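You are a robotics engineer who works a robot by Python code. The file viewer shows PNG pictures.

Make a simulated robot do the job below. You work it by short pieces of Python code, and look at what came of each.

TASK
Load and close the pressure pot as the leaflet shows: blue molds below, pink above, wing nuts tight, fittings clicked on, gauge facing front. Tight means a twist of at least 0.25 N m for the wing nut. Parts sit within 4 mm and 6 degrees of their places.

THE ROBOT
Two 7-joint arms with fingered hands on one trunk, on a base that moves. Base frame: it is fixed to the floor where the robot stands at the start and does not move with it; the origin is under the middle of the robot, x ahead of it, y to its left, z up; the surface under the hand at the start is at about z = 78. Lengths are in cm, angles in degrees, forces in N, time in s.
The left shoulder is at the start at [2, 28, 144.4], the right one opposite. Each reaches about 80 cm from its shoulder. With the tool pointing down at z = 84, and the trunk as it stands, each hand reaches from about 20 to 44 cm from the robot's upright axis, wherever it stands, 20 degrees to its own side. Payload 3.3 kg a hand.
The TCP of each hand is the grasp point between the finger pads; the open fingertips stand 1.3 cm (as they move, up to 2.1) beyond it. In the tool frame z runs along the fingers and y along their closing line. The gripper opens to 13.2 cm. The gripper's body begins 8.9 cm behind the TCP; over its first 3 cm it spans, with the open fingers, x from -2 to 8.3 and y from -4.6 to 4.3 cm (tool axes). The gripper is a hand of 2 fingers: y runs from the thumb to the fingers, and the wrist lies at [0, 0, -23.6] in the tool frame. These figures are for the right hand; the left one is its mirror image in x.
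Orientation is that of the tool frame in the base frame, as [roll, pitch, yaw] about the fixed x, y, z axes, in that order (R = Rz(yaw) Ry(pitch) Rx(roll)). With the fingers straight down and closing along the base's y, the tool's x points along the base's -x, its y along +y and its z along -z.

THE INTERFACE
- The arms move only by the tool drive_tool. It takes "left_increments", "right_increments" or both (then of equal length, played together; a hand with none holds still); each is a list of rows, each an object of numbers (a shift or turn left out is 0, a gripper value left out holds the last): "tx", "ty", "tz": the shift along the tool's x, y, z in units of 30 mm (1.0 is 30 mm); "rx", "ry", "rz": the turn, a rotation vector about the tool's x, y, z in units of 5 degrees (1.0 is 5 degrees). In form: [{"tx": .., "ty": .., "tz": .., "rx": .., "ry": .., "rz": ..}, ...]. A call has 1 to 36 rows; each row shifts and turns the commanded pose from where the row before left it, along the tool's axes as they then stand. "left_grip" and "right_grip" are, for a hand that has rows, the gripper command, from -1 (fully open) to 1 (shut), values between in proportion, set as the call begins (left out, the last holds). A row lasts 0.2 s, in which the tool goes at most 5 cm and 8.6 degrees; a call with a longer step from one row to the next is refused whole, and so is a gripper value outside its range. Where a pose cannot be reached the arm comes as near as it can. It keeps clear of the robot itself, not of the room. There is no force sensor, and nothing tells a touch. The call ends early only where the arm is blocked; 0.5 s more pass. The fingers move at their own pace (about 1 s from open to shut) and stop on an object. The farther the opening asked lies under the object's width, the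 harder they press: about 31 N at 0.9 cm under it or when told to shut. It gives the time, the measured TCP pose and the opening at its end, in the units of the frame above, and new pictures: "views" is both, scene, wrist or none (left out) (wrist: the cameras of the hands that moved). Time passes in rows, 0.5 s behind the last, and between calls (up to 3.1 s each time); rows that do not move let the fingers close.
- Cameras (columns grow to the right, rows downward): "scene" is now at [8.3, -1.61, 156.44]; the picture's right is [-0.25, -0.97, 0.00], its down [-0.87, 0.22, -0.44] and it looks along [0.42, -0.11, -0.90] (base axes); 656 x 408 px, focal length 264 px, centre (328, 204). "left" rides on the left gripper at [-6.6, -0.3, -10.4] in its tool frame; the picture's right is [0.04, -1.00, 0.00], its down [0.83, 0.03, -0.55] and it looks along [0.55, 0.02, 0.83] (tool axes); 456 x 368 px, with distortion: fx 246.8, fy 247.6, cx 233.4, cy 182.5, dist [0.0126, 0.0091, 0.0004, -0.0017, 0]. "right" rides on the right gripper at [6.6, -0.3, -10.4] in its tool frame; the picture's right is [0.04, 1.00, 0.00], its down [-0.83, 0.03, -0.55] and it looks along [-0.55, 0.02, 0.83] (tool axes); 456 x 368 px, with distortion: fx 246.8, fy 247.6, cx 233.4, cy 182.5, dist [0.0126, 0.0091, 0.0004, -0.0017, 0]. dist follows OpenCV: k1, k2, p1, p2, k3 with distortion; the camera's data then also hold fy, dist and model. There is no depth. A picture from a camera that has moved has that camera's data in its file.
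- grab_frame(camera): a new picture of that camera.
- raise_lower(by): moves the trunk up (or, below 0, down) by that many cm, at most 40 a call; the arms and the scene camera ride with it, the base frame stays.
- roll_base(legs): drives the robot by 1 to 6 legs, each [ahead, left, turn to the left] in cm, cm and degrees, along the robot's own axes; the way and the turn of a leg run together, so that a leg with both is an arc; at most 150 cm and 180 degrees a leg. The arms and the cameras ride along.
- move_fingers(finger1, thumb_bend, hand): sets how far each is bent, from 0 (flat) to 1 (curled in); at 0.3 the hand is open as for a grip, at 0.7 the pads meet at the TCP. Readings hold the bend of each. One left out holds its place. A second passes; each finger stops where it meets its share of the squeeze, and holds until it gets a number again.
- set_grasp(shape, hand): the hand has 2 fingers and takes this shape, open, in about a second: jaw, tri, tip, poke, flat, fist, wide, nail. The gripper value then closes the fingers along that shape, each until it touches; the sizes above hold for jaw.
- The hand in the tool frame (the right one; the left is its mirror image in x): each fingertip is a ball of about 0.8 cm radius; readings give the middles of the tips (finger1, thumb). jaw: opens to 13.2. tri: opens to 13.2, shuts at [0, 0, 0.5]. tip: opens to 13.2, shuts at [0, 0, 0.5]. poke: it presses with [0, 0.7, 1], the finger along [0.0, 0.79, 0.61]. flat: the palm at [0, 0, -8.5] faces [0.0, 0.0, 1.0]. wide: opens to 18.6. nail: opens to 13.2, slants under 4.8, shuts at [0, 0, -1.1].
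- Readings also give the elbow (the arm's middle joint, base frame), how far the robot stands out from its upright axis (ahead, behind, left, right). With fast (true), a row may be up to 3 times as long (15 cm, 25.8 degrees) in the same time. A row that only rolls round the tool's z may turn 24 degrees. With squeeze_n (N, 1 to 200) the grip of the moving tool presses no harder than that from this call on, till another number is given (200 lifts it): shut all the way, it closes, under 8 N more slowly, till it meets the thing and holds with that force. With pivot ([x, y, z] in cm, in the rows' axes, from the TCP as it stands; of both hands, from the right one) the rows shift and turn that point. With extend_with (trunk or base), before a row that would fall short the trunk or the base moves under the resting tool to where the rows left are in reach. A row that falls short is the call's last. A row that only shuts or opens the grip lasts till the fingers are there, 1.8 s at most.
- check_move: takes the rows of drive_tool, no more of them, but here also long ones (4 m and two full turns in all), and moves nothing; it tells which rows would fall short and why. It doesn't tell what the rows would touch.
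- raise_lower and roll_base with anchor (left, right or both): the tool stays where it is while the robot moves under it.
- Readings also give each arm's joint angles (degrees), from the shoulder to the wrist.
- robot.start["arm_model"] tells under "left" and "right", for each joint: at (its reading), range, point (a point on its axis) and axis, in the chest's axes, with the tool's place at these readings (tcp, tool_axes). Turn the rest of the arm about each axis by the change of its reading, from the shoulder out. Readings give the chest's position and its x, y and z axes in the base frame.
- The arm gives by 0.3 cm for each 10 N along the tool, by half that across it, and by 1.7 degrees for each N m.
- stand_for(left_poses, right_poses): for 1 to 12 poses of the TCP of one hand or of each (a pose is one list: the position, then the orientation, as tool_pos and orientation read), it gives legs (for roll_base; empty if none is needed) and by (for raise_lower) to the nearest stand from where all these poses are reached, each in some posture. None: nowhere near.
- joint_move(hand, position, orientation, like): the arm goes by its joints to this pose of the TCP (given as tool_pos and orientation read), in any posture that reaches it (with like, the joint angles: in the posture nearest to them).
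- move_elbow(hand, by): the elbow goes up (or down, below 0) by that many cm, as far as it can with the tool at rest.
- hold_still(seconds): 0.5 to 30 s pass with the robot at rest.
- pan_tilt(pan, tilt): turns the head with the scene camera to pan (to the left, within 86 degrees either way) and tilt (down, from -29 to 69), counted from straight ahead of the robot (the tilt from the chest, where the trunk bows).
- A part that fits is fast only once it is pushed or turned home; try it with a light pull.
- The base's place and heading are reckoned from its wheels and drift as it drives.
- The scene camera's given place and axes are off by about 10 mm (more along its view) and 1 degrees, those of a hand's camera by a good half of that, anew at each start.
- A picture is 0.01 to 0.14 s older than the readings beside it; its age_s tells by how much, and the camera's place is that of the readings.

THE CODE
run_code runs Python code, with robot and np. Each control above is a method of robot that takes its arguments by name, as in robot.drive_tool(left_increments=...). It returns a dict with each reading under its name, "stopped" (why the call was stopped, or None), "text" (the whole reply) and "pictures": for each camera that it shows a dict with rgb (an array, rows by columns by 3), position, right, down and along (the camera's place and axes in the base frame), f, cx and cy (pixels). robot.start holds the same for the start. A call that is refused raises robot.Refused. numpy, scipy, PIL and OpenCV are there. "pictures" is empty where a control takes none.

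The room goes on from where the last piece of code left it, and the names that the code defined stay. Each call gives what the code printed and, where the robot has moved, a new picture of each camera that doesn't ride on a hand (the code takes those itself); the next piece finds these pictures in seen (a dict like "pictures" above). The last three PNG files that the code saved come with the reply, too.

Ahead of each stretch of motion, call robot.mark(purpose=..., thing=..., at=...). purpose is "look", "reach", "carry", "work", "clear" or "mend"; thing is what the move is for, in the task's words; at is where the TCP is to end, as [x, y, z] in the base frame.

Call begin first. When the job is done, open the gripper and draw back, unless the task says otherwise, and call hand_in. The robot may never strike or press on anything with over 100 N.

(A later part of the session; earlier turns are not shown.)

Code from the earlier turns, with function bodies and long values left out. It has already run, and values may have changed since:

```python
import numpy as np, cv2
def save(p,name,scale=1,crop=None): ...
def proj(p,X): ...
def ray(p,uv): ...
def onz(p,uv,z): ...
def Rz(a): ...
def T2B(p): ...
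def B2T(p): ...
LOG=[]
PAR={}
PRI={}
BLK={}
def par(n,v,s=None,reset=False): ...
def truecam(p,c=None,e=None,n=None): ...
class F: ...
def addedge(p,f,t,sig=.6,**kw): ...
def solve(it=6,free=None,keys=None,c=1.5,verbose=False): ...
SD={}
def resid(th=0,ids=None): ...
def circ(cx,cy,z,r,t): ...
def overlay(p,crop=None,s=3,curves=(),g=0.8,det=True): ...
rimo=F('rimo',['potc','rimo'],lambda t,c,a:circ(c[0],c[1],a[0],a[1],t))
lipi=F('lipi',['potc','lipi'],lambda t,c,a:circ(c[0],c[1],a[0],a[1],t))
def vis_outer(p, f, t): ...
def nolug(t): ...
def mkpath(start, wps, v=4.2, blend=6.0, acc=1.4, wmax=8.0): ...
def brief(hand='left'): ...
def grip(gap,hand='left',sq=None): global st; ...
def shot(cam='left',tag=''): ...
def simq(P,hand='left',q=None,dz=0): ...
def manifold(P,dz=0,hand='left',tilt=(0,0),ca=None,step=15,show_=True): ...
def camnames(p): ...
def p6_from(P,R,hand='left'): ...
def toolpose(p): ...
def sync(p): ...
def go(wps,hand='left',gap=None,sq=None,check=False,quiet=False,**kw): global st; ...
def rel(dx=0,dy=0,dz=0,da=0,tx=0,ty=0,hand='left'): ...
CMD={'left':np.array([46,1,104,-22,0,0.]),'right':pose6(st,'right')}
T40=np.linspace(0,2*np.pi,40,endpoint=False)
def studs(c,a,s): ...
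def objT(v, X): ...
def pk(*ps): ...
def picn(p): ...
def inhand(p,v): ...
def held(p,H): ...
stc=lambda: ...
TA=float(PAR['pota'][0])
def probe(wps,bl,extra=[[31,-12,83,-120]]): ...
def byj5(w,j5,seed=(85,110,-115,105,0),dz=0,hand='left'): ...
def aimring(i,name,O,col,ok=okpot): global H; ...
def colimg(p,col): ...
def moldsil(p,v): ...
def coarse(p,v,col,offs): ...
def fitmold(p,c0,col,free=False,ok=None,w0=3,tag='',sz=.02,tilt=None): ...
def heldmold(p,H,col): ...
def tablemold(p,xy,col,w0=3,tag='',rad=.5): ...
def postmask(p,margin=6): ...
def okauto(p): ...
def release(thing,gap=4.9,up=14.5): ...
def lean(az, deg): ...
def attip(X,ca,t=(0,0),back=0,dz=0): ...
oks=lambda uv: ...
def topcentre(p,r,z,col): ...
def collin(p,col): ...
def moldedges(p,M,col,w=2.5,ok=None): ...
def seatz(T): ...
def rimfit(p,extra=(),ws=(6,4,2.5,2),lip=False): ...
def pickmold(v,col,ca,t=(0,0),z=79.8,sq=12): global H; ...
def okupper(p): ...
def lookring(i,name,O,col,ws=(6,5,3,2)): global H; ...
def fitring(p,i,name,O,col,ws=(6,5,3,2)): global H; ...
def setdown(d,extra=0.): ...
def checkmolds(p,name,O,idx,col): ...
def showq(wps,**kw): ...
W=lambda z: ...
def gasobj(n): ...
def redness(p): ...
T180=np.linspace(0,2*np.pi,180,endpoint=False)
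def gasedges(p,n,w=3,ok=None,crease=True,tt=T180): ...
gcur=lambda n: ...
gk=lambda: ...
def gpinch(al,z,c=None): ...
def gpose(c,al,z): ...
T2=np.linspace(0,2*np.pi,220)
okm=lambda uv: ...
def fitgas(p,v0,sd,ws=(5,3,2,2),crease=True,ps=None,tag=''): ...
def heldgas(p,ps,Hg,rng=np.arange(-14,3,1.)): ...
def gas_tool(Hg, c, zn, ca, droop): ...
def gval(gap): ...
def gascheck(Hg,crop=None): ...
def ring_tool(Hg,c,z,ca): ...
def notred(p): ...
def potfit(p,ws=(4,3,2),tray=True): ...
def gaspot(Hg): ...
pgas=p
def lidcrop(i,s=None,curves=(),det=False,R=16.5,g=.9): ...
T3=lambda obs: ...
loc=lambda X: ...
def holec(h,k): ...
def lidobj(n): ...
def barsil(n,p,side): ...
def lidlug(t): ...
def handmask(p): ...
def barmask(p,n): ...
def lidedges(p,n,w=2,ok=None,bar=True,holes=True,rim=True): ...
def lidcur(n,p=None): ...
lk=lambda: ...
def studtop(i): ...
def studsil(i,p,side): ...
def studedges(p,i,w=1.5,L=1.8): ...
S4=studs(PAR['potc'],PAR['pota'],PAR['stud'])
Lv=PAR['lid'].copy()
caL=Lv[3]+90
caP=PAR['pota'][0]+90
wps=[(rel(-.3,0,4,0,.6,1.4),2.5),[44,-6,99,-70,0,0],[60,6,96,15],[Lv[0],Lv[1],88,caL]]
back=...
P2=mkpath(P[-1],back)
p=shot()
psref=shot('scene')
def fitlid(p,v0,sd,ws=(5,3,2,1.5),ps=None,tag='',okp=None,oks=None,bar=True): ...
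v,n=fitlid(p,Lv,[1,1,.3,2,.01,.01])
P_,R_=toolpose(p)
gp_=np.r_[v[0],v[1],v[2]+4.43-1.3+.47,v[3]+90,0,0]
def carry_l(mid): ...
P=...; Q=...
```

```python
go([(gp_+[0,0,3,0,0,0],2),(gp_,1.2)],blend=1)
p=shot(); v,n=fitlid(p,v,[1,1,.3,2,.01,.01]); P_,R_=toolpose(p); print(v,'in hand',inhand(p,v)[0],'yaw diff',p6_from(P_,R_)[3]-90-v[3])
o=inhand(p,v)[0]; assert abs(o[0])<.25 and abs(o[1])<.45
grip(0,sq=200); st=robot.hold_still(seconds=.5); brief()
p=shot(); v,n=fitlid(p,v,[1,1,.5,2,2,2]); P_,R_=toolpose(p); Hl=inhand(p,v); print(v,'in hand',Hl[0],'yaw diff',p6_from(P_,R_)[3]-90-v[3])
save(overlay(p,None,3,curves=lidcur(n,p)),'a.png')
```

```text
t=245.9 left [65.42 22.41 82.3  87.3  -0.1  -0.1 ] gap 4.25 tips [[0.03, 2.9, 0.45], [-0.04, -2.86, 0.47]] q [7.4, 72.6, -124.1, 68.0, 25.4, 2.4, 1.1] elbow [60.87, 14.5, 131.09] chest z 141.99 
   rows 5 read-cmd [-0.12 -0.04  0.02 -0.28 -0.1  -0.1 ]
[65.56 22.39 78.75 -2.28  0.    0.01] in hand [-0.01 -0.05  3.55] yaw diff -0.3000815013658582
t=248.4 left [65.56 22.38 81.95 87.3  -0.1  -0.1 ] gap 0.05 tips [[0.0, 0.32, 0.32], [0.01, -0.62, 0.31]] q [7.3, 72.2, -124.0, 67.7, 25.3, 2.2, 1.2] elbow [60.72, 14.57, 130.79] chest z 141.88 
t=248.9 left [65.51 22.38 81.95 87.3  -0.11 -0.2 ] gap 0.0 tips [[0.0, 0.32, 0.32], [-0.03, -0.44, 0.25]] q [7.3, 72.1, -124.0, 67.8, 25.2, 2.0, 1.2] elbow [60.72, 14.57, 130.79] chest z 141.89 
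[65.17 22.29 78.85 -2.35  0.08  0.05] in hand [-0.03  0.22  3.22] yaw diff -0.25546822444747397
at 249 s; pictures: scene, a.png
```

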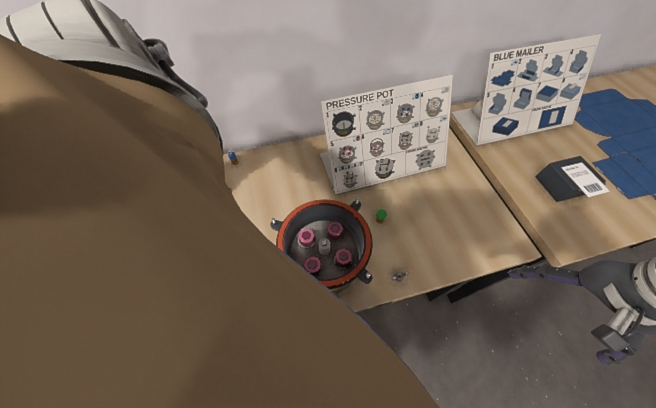

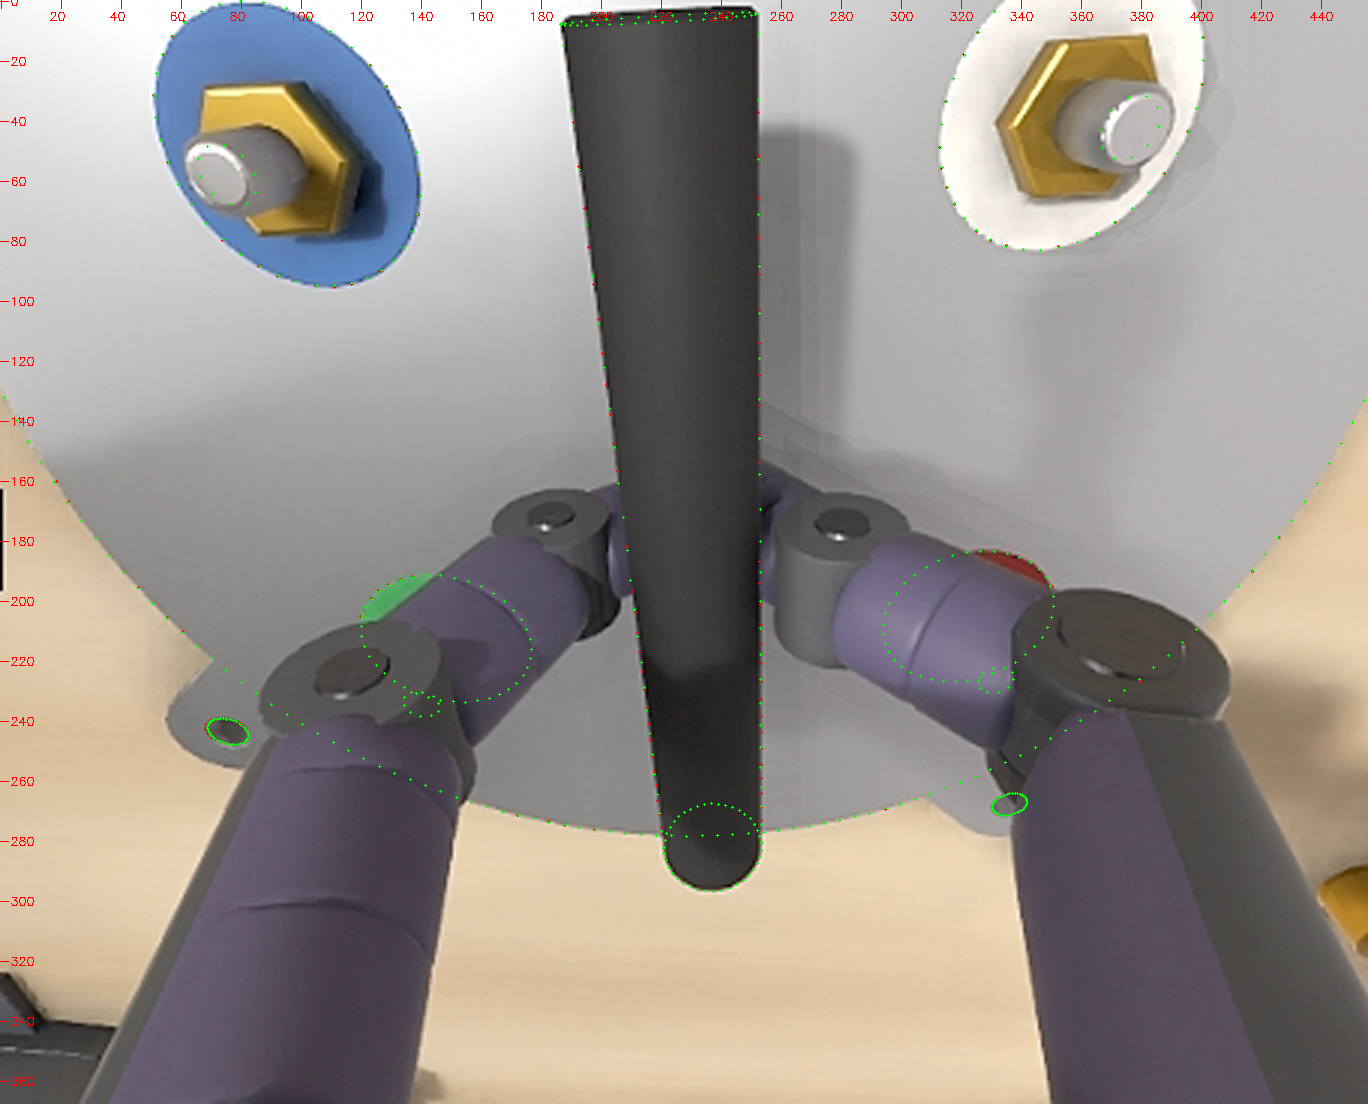

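```python
robot.mark(purpose='carry',thing='lid',at=[36.6,-8.4,96.0])
go([(rel(dz=3),1.2)])
def lidcheck(Hl):
    p=shot(); v,n=fitlid(p,held(p,Hl),[1,1,1,3,3,3],ws=(8,5,3,2,1.5)); Hn=inhand(p,v); P_,R_=toolpose(p)
    print('lid',v,'in hand',Hn[0],'normal',np.degrees(Hn[1][:2,2]),'yaw diff %.2f'%(p6_from(P_,R_)[3]-90-v[3]),'was',Hl[0],np.degrees(Hl[1][:2,2]))
    save(overlay(p,None,2,curves=lidcur(n,p)),'a.png'); return p,v,n,Hn
p,v,n,Hl=lidcheck(Hl)
```

```text
t=249.8 left [65.41 22.4  85.27 87.4   0.09 -0.3 ] gap 0.01 tips [[0.0, 0.32, 0.32], [-0.03, -0.44, 0.25]] q [10.6, 80.1, -124.2, 78.2, 23.3, 0.7, -4.3] elbow [61.86, 14.75, 134.38] chest z 141.89 
   rows 3 read-cmd [-0.13 -0.05 -0.01 -0.18  0.09 -0.3 ]
lid [65.33 22.41 82.24 -2.47 -0.27 -1.94] in hand [-0.01  0.1   3.22] normal [-0.19  1.83] yaw diff -0.22 was [-0.03  0.22  3.22] [ 0.09 -0.18]
at 250 s; pictures: scene, a.png
```

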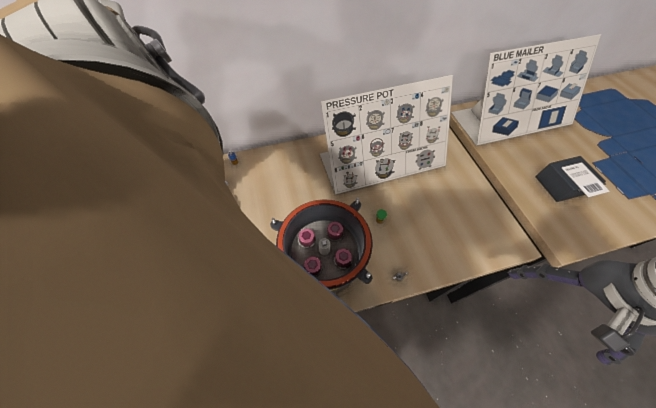

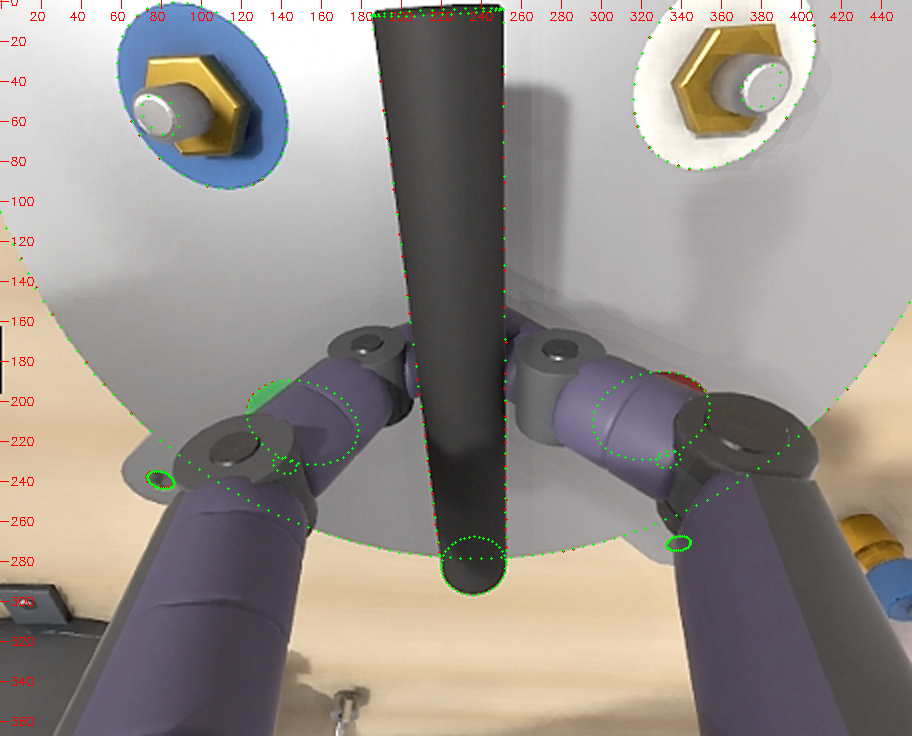

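```python
sync(p)
pa=PAR['pota'][0]
off=v[:3]-CMD['left'][:3]; print(off); yd=CMD['left'][3]-90-v[3]
o2=Rz(pa-v[3])@off
def lidw(z): return np.r_[PAR['potc']-o2[:2],z-o2[2],pa+90+yd,0,0]
wps=[(rel(dz=4),3),[66,12,100.5,86,0,0],[58,-4,100.8,82,0,0],(lidw(97.5),3.2),(lidw(96.05),.8)]
P=go(wps,check=True,blend=[3,6,6,.8],acc=.8,v=3.6); print(np.round(P,1))
go(wps,blend=[3,6,6,.8],acc=.8,v=3.6)
st=robot.hold_still(seconds=1.0)
p,v,n,Hl=lidcheck(Hl); ps=shot('scene')
save(overlay(ps,(250,170,420,310),7,curves=lidcur(n)+stc(),g=.7),'b.png')
```

```text
sync: seen-cmd [-0.07  0.01  0.18 -0.3   0.01 -0.12]  read-cmd [-0.13 -0.05 -0.01 -0.18  0.09 -0.3 ]
[-0.09  0.02 -3.22]
21 rows; every row is in reach
[[ 65.4  22.4  85.5  87.3   0.   -0.1]
 [ 65.4  22.4  86.3  87.3   0.   -0.1]
 [ 65.4  22.3  87.9  87.3   0.   -0.1]
 [ 65.5  21.4  90.2  87.2   0.   -0.1]
 [ 65.6  19.5  92.6  86.9   0.   -0.1]
 [ 65.7  17.1  95.1  86.6   0.   -0.1]
 [ 65.8  14.6  97.6  86.3   0.   -0. ]
 [ 65.3  11.7  99.4  85.8   0.   -0. ]
 [ 64.2   8.5 100.4  85.1   0.   -0. ]
 [ 62.7   5.3 100.6  84.3   0.    0. ]
 [ 61.1   2.2 100.7  83.6   0.    0. ]
 [ 59.4  -0.8 100.7  82.8   0.    0. ]
 [ 57.   -3.1 100.8  82.    0.    0. ]
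 [ 54.1  -4.6 100.8  81.3   0.    0. ]
 [ 51.1  -5.4 100.8  80.7   0.    0. ]
 [ 48.   -6.1 100.8  80.2   0.    0. ]
 [ 45.   -6.7 100.8  79.6   0.    0. ]
 [ 41.9  -7.3 100.7  79.    0.    0. ]
 [ 39.3  -7.9 100.7  78.5   0.    0. ]
 [ 37.4  -8.3 100.7  78.2   0.    0. ]
 [ 36.7  -8.4 100.   78.1   0.    0. ]
 [ 36.7  -8.4  99.3  78.1   0.    0. ]]
t=254.5 left [36.91 -8.48 99.16 78.4  -0.2   0.04] gap 0.0 tips [[-0.03, 0.31, 0.45], [-0.03, -0.44, 0.25]] q [68.6, 47.9, -101.2, 134.9, -80.6, -29.7, 66.3] elbow [56.42, -6.58, 133.42] chest z 141.7 
   rows 21 read-cmd [ 0.2  -0.16 -0.11  0.37 -0.2   0.04]
lid [ 36.8   -8.51  95.97 -11.7   -1.15  -2.11] in hand [0.02 0.13 3.19] normal [-0.55  2.31] yaw diff 0.15 was [-0.01  0.1   3.22] [-0.19  1.83]
at 255 s; pictures: scene, a.png, b.png
```

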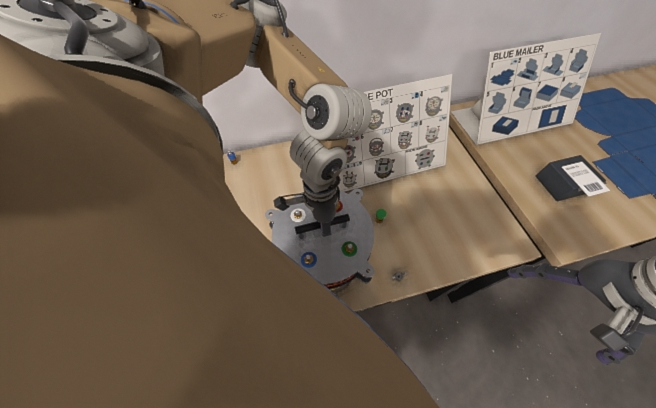

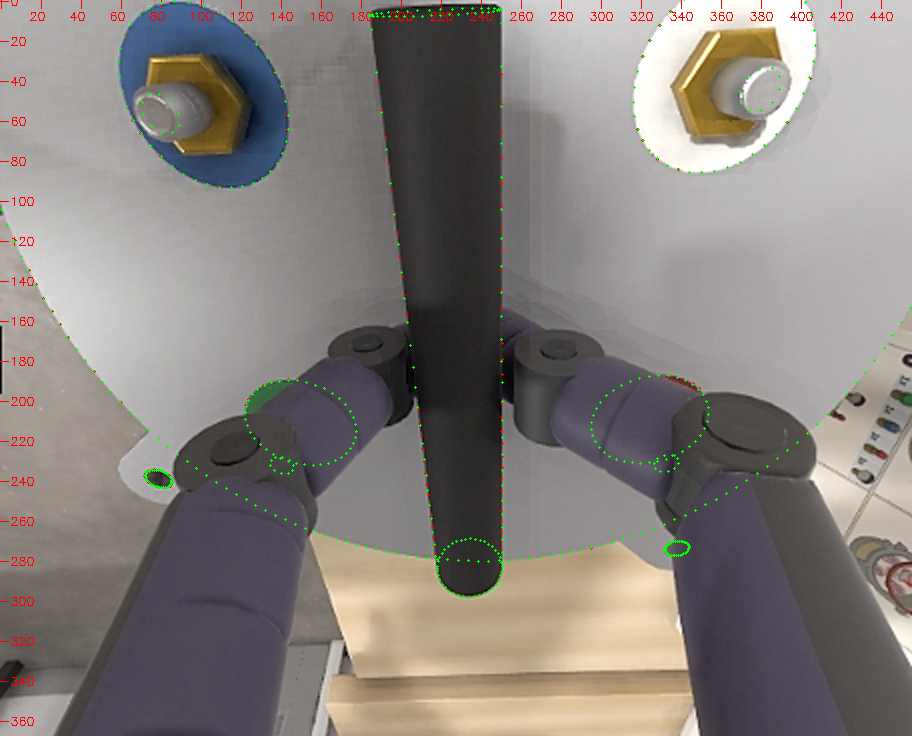

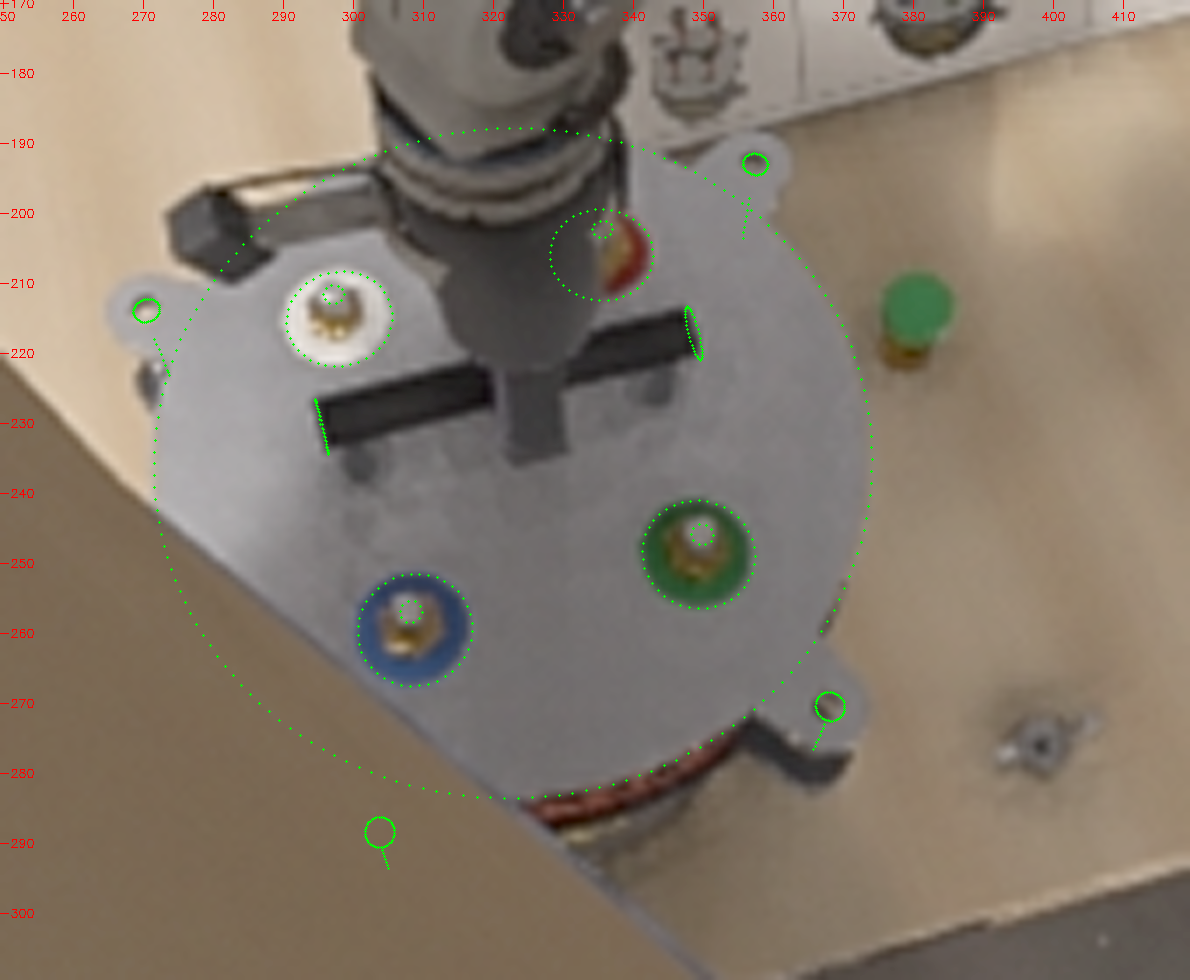

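```python
def scenepot(ps):
    PRI[picn(ps)]=(np.zeros(6),np.array([.15,.15,.15,.12,.12,.12])); q=truecam(ps)
    body=lambda uv:uv[:,1]<(uv[:,0]-250)*.87+217
    for w in (2.5,2,1.5):
        addedge(ps,rimo,nolug(vis_outer(ps,rimo,T2)),w=w,thr=12,pol=1,ok=body)
        for i in (0,1,3):
            f=F('lug%d'%i,['potc','pota','stud','lugr'],lambda t,c,a,s,r,i=i:(lambda S,an:circ(S[0],S[1],91.41,r[0],t+an))(studs(c,a,s)[i],np.arctan2(*(studs(c,a,s)[i,:2]-c)[::-1])))
            tt=np.linspace(-1.5,1.5,16); X=f(tt); S=studs(PAR['potc'],PAR['pota'],PAR['stud'])[i]; tt=tt[((q['position']-X)[:,:2]*(X[:,:2]-S[:2])).sum(1)<0]
            if len(tt)>2: addedge(ps,f,tt,w=w,thr=12,pol=1)
        solve(3,free=[picn(ps)],keys=pk(ps))
# lug radius from a close hand picture
q=truecam(LOG[83]); X=onz(q,np.array([(118,105),(123,94),(135,90.5),(121,116)],float),91.41); print('lug r',np.linalg.norm(X[:,:2]-S4[1,:2],axis=1))
par('lugr',[1.4],[.05],reset=True)
scenepot(psref); print(PAR[picn(psref)]); resid(0,[psref['id']])
save(overlay(psref,(262,188,382,298),9,curves=[rimo(T180),lipi(T180)]+stc(),g=.7),'a.png')
```

```text
lug r [1.23 1.32 1.35 1.14]
[ 0.04  0.03 -0.1   0.04  0.    0.05]
(130, 'rimo', 'e') 102 med|r| 0.09 mean -0.06
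(130, 'lug0', 'e') 12 med|r| 0.83 mean 0.68
(130, 'lug1', 'e') 11 med|r| 0.67 mean 0.61
(130, 'lug3', 'e') 7 med|r| 0.47 mean 0.47
at 255 s; pictures: a.png
```

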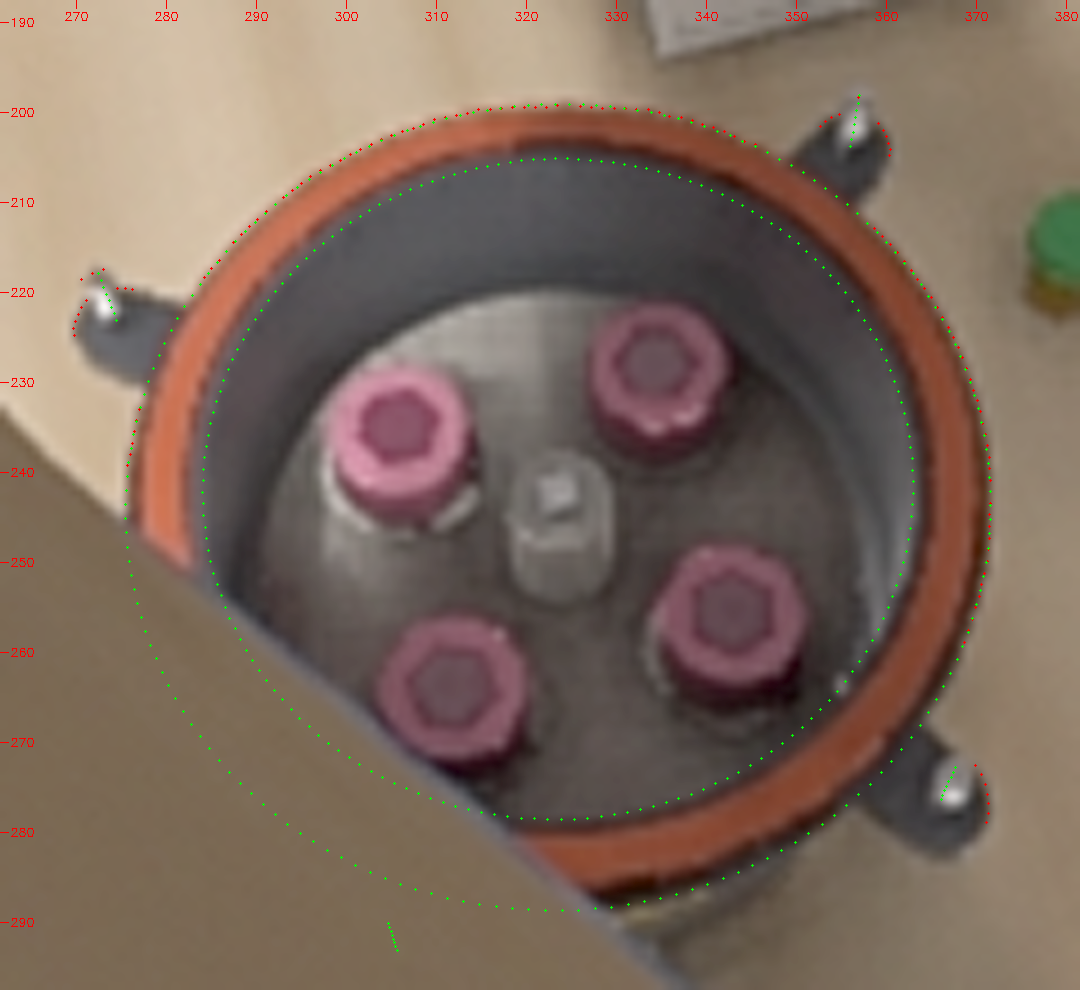

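```python
for k in pk(psref):
    if k[1].startswith('lug'): BLK.pop(k)
solve(3,free=[picn(psref)],keys=pk(psref)); print(PAR[picn(psref)])
def world_of(q,uv):
    # table plane, or the leaflet's plane where the pixel is on the leaflet
    d=ray(q,uv); X=onz(q,uv,78.08)
    A=T2B([59,0,78.08]); nrm=Rz(TA)@np.array([-(104.4-78.08),0,14.5]); t=((A-q['position'])@nrm)/(d@nrm); Y=q['position']+d*t[:,None]; YT=np.array([B2T(y) for y in Y])
    on=(YT[:,1]<-10)&(YT[:,1]>-52)&(Y[:,2]>78.08)&(Y[:,2]<104.4); X[on]=Y[on]; return X,on
def register(ps,ref=None,plot=False):
    ref=psref if ref is None else ref
    g=lambda p:cv2.cvtColor(np.asarray(p['rgb']).astype(np.uint8),cv2.COLOR_RGB2GRAY)
    a,b=g(ref),g(ps); m=np.zeros_like(a); m[80:185,362:452]=1; m[200:228,374:394]=1; m[265:290,388:412]=1; m[148:170,226:242]=1
    pts=cv2.goodFeaturesToTrack(a,120,.02,5,mask=m)
    qa=truecam(ref); X,on=world_of(qa,pts[:,0].astype(float)); PAR[picn(ps)]=np.zeros(6)
    ini=proj(truecam(ps),X).astype(np.float32)[:,None]
    p2,ok,err=cv2.calcOpticalFlowPyrLK(a,b,pts,ini.copy(),winSize=(11,11),maxLevel=1,flags=cv2.OPTFLOW_USE_INITIAL_FLOW,criteria=(3,50,.001))
    good=(ok[:,0]==1)&(np.linalg.norm(p2[:,0]-ini[:,0],axis=1)<3); X=X[good]; uv=p2[good,0].astype(float)
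    PRI[picn(ps)]=(PAR[picn(ref)]*.5,np.array([.1,.1,.1,.12,.12,.12])); cn=camnames(ps)
    BLK[(ps['id'],'reg','e')]=(cn,lambda c,e,n:((proj(truecam(ps,c,e,n),X)-uv)/.25).ravel(),.25)
    solve(4,free=[picn(ps)],keys=[(ps['id'],'reg','e')]); r=proj(truecam(ps),X)-uv
    print('registered',good.sum(),'pts, med res',np.median(np.abs(r)),'pic',PAR[picn(ps)],'near-pot res',r[~on[good]].round(2).tolist()[:12])
register(ps)
def lidscene(p,ps,v):
    n='ls%d'%ps['id']; par(n,v,[1,1,.03,2,.05,.05],reset=True)
    q=truecam(ps); P_,R_=toolpose(p); m=np.zeros(ps['rgb'].shape[:2],np.uint8)
    for X in (np.r_[circ(0,0,-8,4.6,T40),circ(0,0,-30,5,T40)],np.r_[circ(0,0,-9,2.6,T40)+[-7,0,0],circ(0,0,-13,2.6,T40)+[-7,0,0],circ(0,0,-11,2,T40)],np.array([[x,y,z] for x in(-1.3,1.3) for y in(-5.5,5.5) for z in(-9,0)])):
        cv2.fillConvexPoly(m,cv2.convexHull(np.round(proj(q,P_+X@R_.T)).astype(np.int32)),1)
    m=cv2.dilate(m,np.ones((3,3),np.uint8))
    ok=lambda uv:(uv[:,1]<(uv[:,0]-250)*.87+217)&(m[np.clip(uv[:,1],0,407).astype(int),np.clip(uv[:,0],0,655).astype(int)]==0)
    D=lidobj(n)
    for w in (2,1.5,1.5):
        for k,ch in (('green',[-1,1,0]),('blue',[-1,0,1]),('white',[.33,.33,.33])): addedge(ps,D[k],T40,w=w,thr=4,pol=-1,chan=ch,ok=ok,sig=.4)
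        solve(3,free=[n],keys=[k for k in pk(ps) if k[1].startswith(n)])
    print('scene fit',PAR[n],SD[n][[0,1,3]]); return PAR[n].copy(),n
vs,ns=lidscene(p,ps,v); print('hand',v)
def holeerr(v): 
    return np.array([objT(v,np.r_[holec(PAR['Lhole'],k),-.65])-S for k,S in zip(('BL','BR','FL','FR'),S4)])
print(holeerr(vs)); print(holeerr(v))
save(overlay(ps,(255,180,385,295),9,curves=lidcur(ns)+stc(),g=.7),'a.png')
```

```text
[ 0.02  0.05 -0.02  0.03 -0.01 -0.  ]
registered 87 pts, med res 0.04135113125232692 pic [ 0.07  0.03 -0.03  0.05  0.    0.02] near-pot res [[0.01, -0.06], [0.28, -0.09], [-0.59, -1.32], [0.11, -0.04]]
scene fit [ 36.81  -8.45  95.97 -11.61  -1.15  -2.11] [0.02 0.03 0.19]
hand [ 36.8   -8.51  95.97 -11.7   -1.15  -2.11]
[[ 0.22 -0.06  1.06]
 [ 0.25 -0.1   1.34]
 [ 0.21 -0.11  0.32]
 [ 0.23 -0.13  0.5 ]]
[[ 0.23 -0.13  1.07]
 [ 0.22 -0.17  1.34]
 [ 0.21 -0.15  0.33]
 [ 0.21 -0.17  0.5 ]]
at 255 s; pictures: a.png
```

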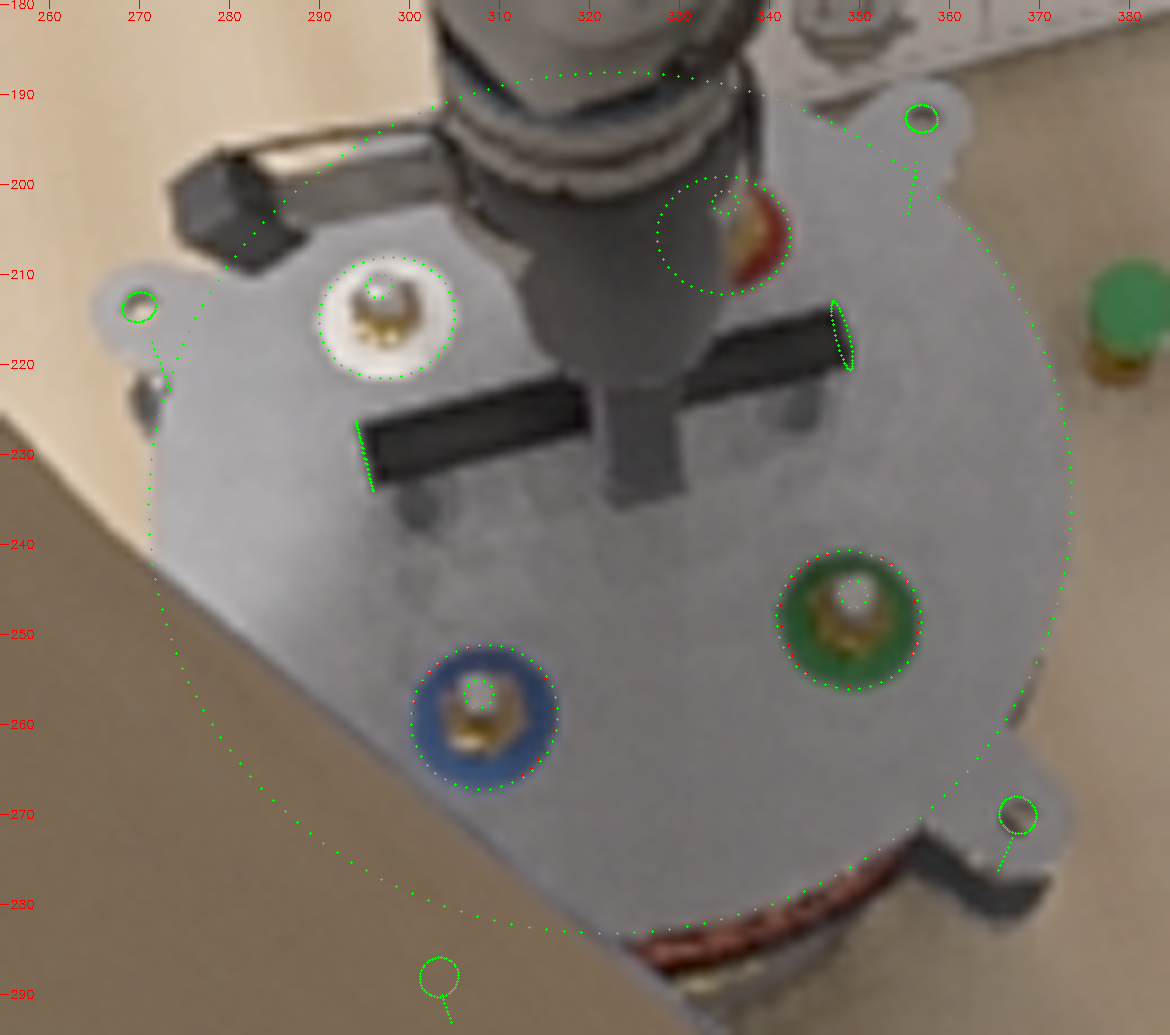

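```python
sync(p)
go([(rel(-.22,.13,-.05),.25)])
def lidlook(Hl):
    p,v,n,Hl=lidcheck(Hl); ps=shot('scene'); register(ps); vs,ns=lidscene(p,ps,v); print('scene holes\n',holeerr(vs),'\nhand holes\n',holeerr(v))
    save(overlay(ps,(255,180,385,295),9,curves=lidcur(ns)[:8],g=.7,det=False),'b.png'); return p,ps,v,vs,Hl
p,ps,v,vs,Hl=lidlook(Hl)
```

```text
sync: seen-cmd [ 0.25 -0.11 -0.1   0.39 -0.15  0.04]  read-cmd [ 0.2  -0.07 -0.22  0.47 -0.2   0.04]
t=256.1 left [36.76 -8.43 99.08 78.5  -0.2   0.04] gap 0.0 tips [[-0.03, 0.31, 0.45], [-0.03, -0.44, 0.25]] q [70.2, 47.2, -103.8, 135.4, -79.2, -30.0, 67.2] elbow [56.17, -7.04, 133.86] chest z 141.74 
   rows 1 read-cmd [ 0.02 -0.12 -0.04  0.08 -0.05 -0.  ]
lid [ 36.54  -8.41  95.88 -11.56  -1.13  -1.49] in hand [0.03 0.18 3.2 ] normal [-0.73  1.66] yaw diff -0.04 was [0.02 0.13 3.19] [-0.55  2.31]
registered 89 pts, med res 0.0375970374994381 pic [ 0.08  0.04 -0.03  0.05  0.02  0.01] near-pot res [[0.23, -0.2], [0.04, 0.09], [-0.47, -0.51], [0.39, -0.12]]
scene fit [ 36.58  -8.31  95.88 -11.32  -1.13  -1.48] [0.02 0.03 0.2 ]
scene holes
 [[-0.06  0.14  0.87]
 [ 0.08  0.07  1.19]
 [-0.08 -0.01  0.35]
 [ 0.02 -0.05  0.56]] 
hand holes
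 [[-0.06 -0.    0.87]
 [-0.01 -0.05  1.19]
 [-0.07 -0.07  0.35]
 [-0.04 -0.09  0.56]]
at 256 s; pictures: scene, a.png, b.png
```

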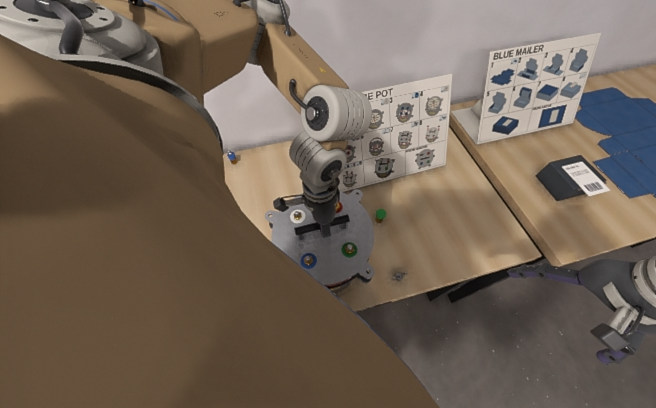

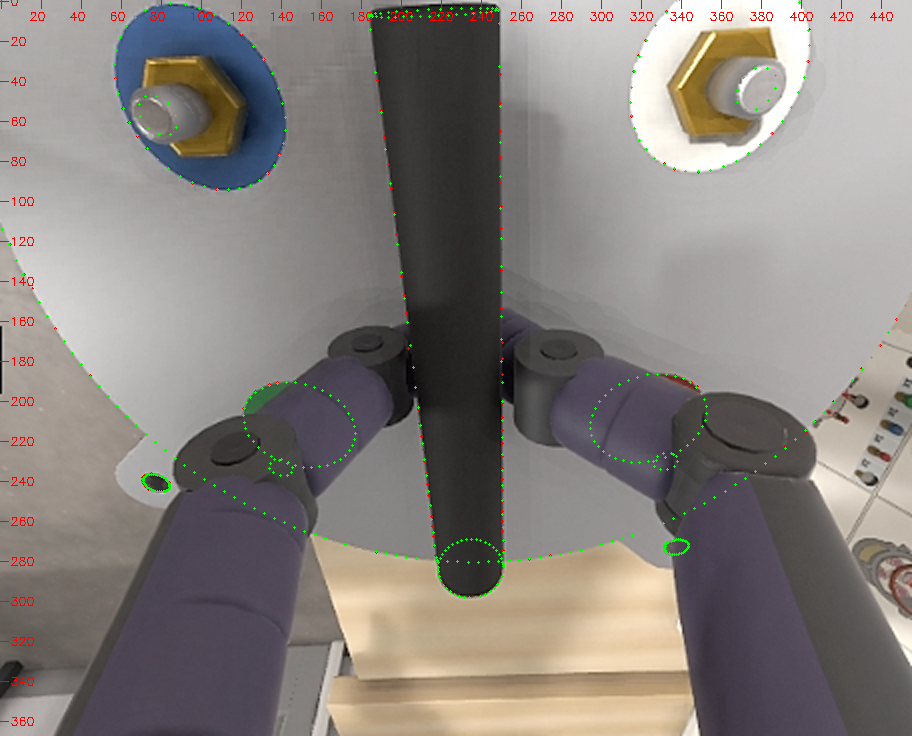

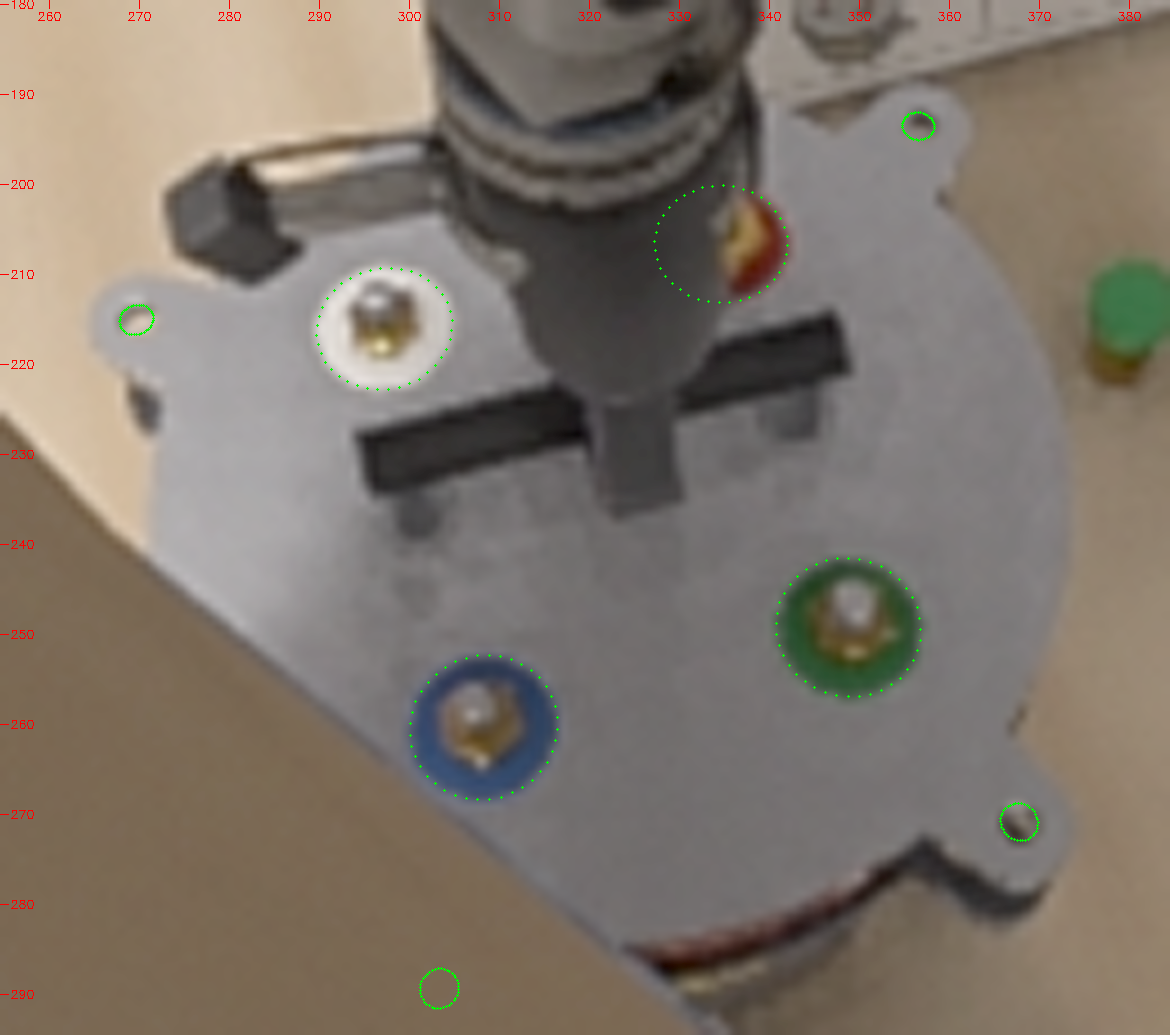

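```python
sync(p)
go([(rel(.04,.02,-1.9,-.2),.3)])
p,ps,v,vs,Hl=lidlook(Hl)
```

```text
sync: seen-cmd [ 0.01 -0.03 -0.04 -0.06  0.07 -0.05]  read-cmd [ 0.02 -0.12 -0.04  0.08 -0.05 -0.  ]
t=257.9 left [36.69 -8.31 97.21 78.1  -0.1   0.02] gap 0.0 tips [[-0.03, 0.31, 0.45], [-0.03, -0.44, 0.25]] q [72.5, 46.0, -111.8, 131.8, -71.2, -32.1, 62.6] elbow [55.97, -7.16, 134.34] chest z 141.7 
   rows 7 read-cmd [-0.1   0.    0.03 -0.06 -0.02  0.03]
lid [ 36.8   -8.4   94.14 -11.76  -1.43  -1.66] in hand [0.04 0.17 3.19] normal [-0.93  1.89] yaw diff -0.29 was [0.03 0.18 3.2 ] [-0.73  1.66]
registered 90 pts, med res 0.03351442591070963 pic [ 0.05  0.03  0.    0.04  0.   -0.  ] near-pot res [[0.03, -0.16], [0.38, -0.02], [-0.91, -2.26], [-0.11, -0.18]]
scene fit [ 36.63  -8.35  94.14 -11.7   -1.43  -1.66] [0.02 0.03 0.21]
scene holes
 [[ 0.05  0.02 -0.89]
 [ 0.05 -0.01 -0.47]
 [ 0.04 -0.   -1.48]
 [ 0.04 -0.01 -1.2 ]] 
hand holes
 [[ 0.23 -0.03 -0.89]
 [ 0.2  -0.07 -0.47]
 [ 0.21 -0.04 -1.48]
 [ 0.2  -0.04 -1.2 ]]
at 258 s; pictures: scene, a.png, b.png
```

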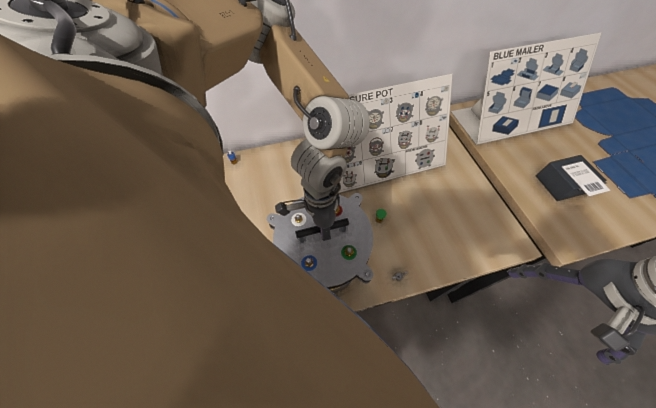

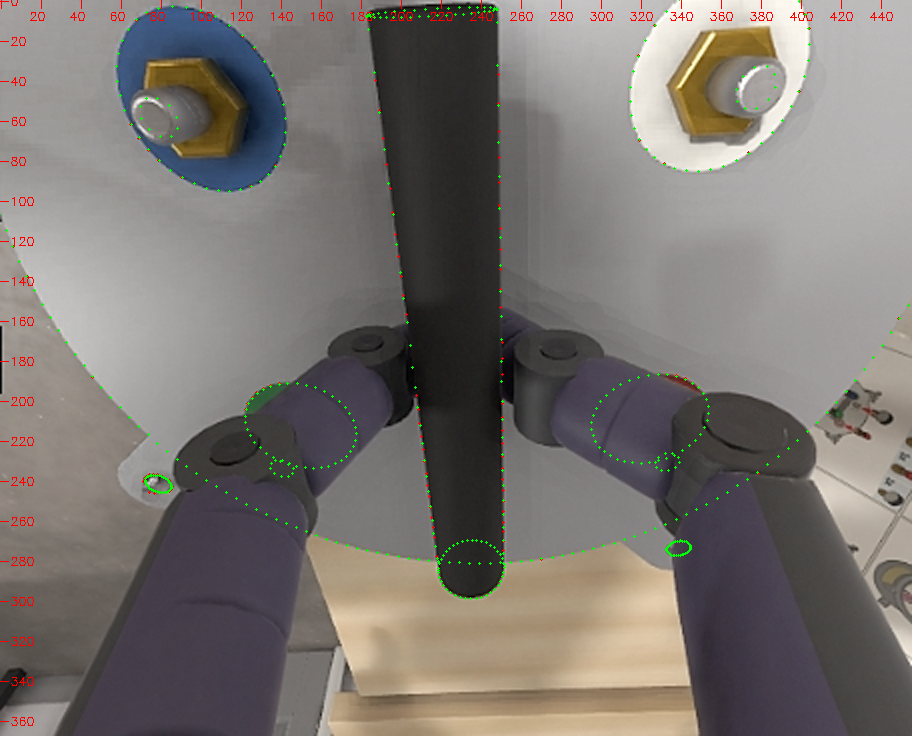

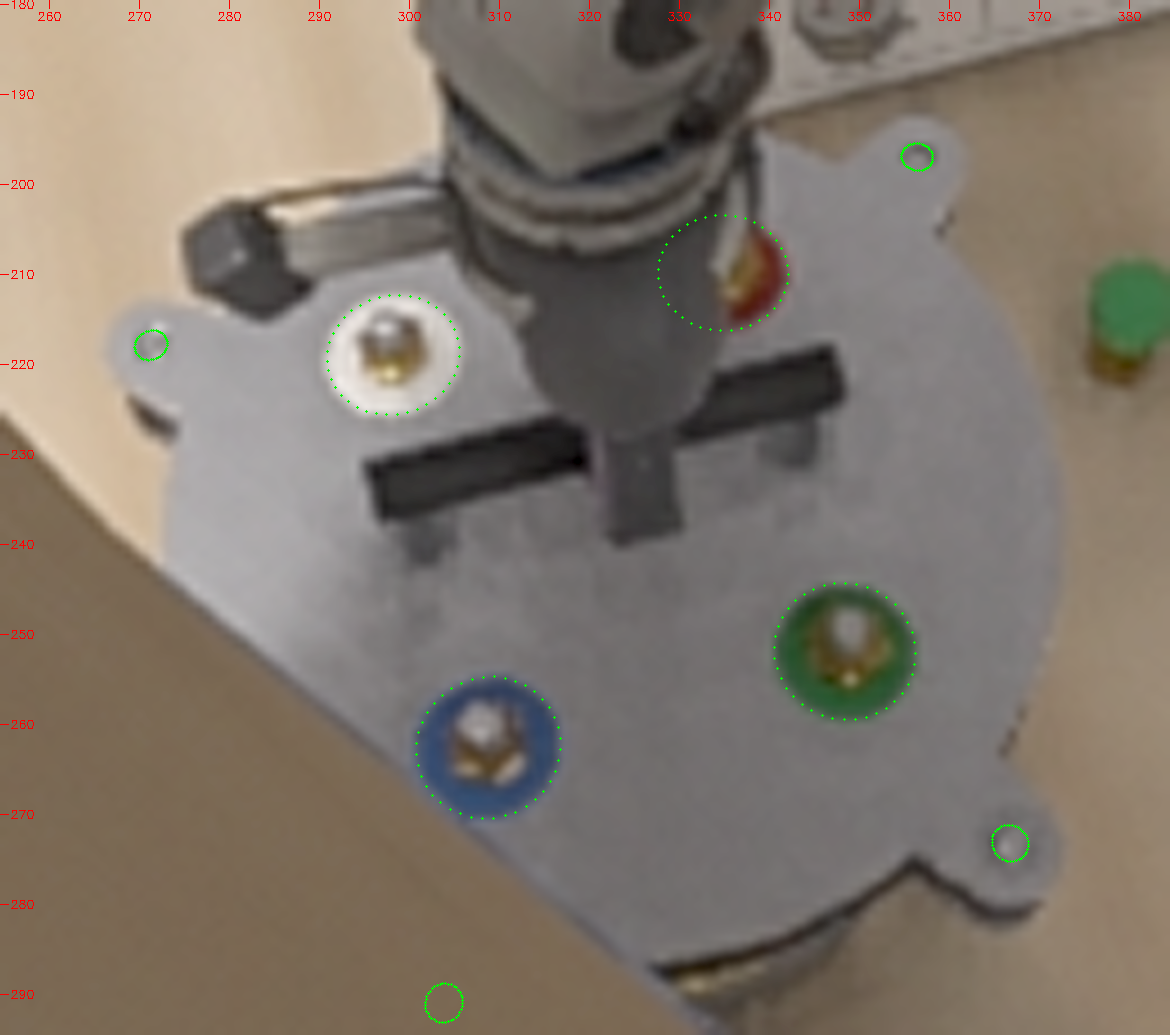

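```python
go([(rel(.08,-.08,-1.85),.45)])
p,ps,v,vs,Hl=lidlook(Hl)
```

```text
t=259.5 left [36.69 -8.41 95.23 78.1  -0.08  0.12] gap 0.0 tips [[-0.03, 0.31, 0.45], [0.03, -0.45, 0.22]] q [69.1, 46.2, -112.0, 127.5, -67.5, -34.0, 57.0] elbow [55.73, -6.61, 132.82] chest z 141.68 
   rows 5 read-cmd [-0.18 -0.02 -0.1  -0.06  0.    0.13]
lid [ 36.4   -8.31  92.98 -11.58   0.02  -0.04] in hand [-0.08  0.3   2.32] normal [ 0.19 -0.01] yaw diff -0.51 was [0.04 0.17 3.19] [-0.93  1.89]
registered 99 pts, med res 0.04064372242248737 pic [ 0.07  0.03 -0.04  0.04  0.02 -0.01] near-pot res [[0.21, -0.1], [0.15, -0.1], [-0.45, -0.47], [0.34, -0.16]]
scene fit [ 36.53  -8.28  92.99 -11.59   0.02  -0.03] [0.02 0.03 0.21]
scene holes
 [[-0.08  0.14 -2.09]
 [-0.04  0.09 -2.1 ]
 [-0.11  0.08 -2.11]
 [-0.08  0.06 -2.11]] 
hand holes
 [[-0.21  0.1  -2.09]
 [-0.17  0.05 -2.1 ]
 [-0.24  0.04 -2.11]
 [-0.21  0.02 -2.11]]
at 259 s; pictures: scene, a.png, b.png
```

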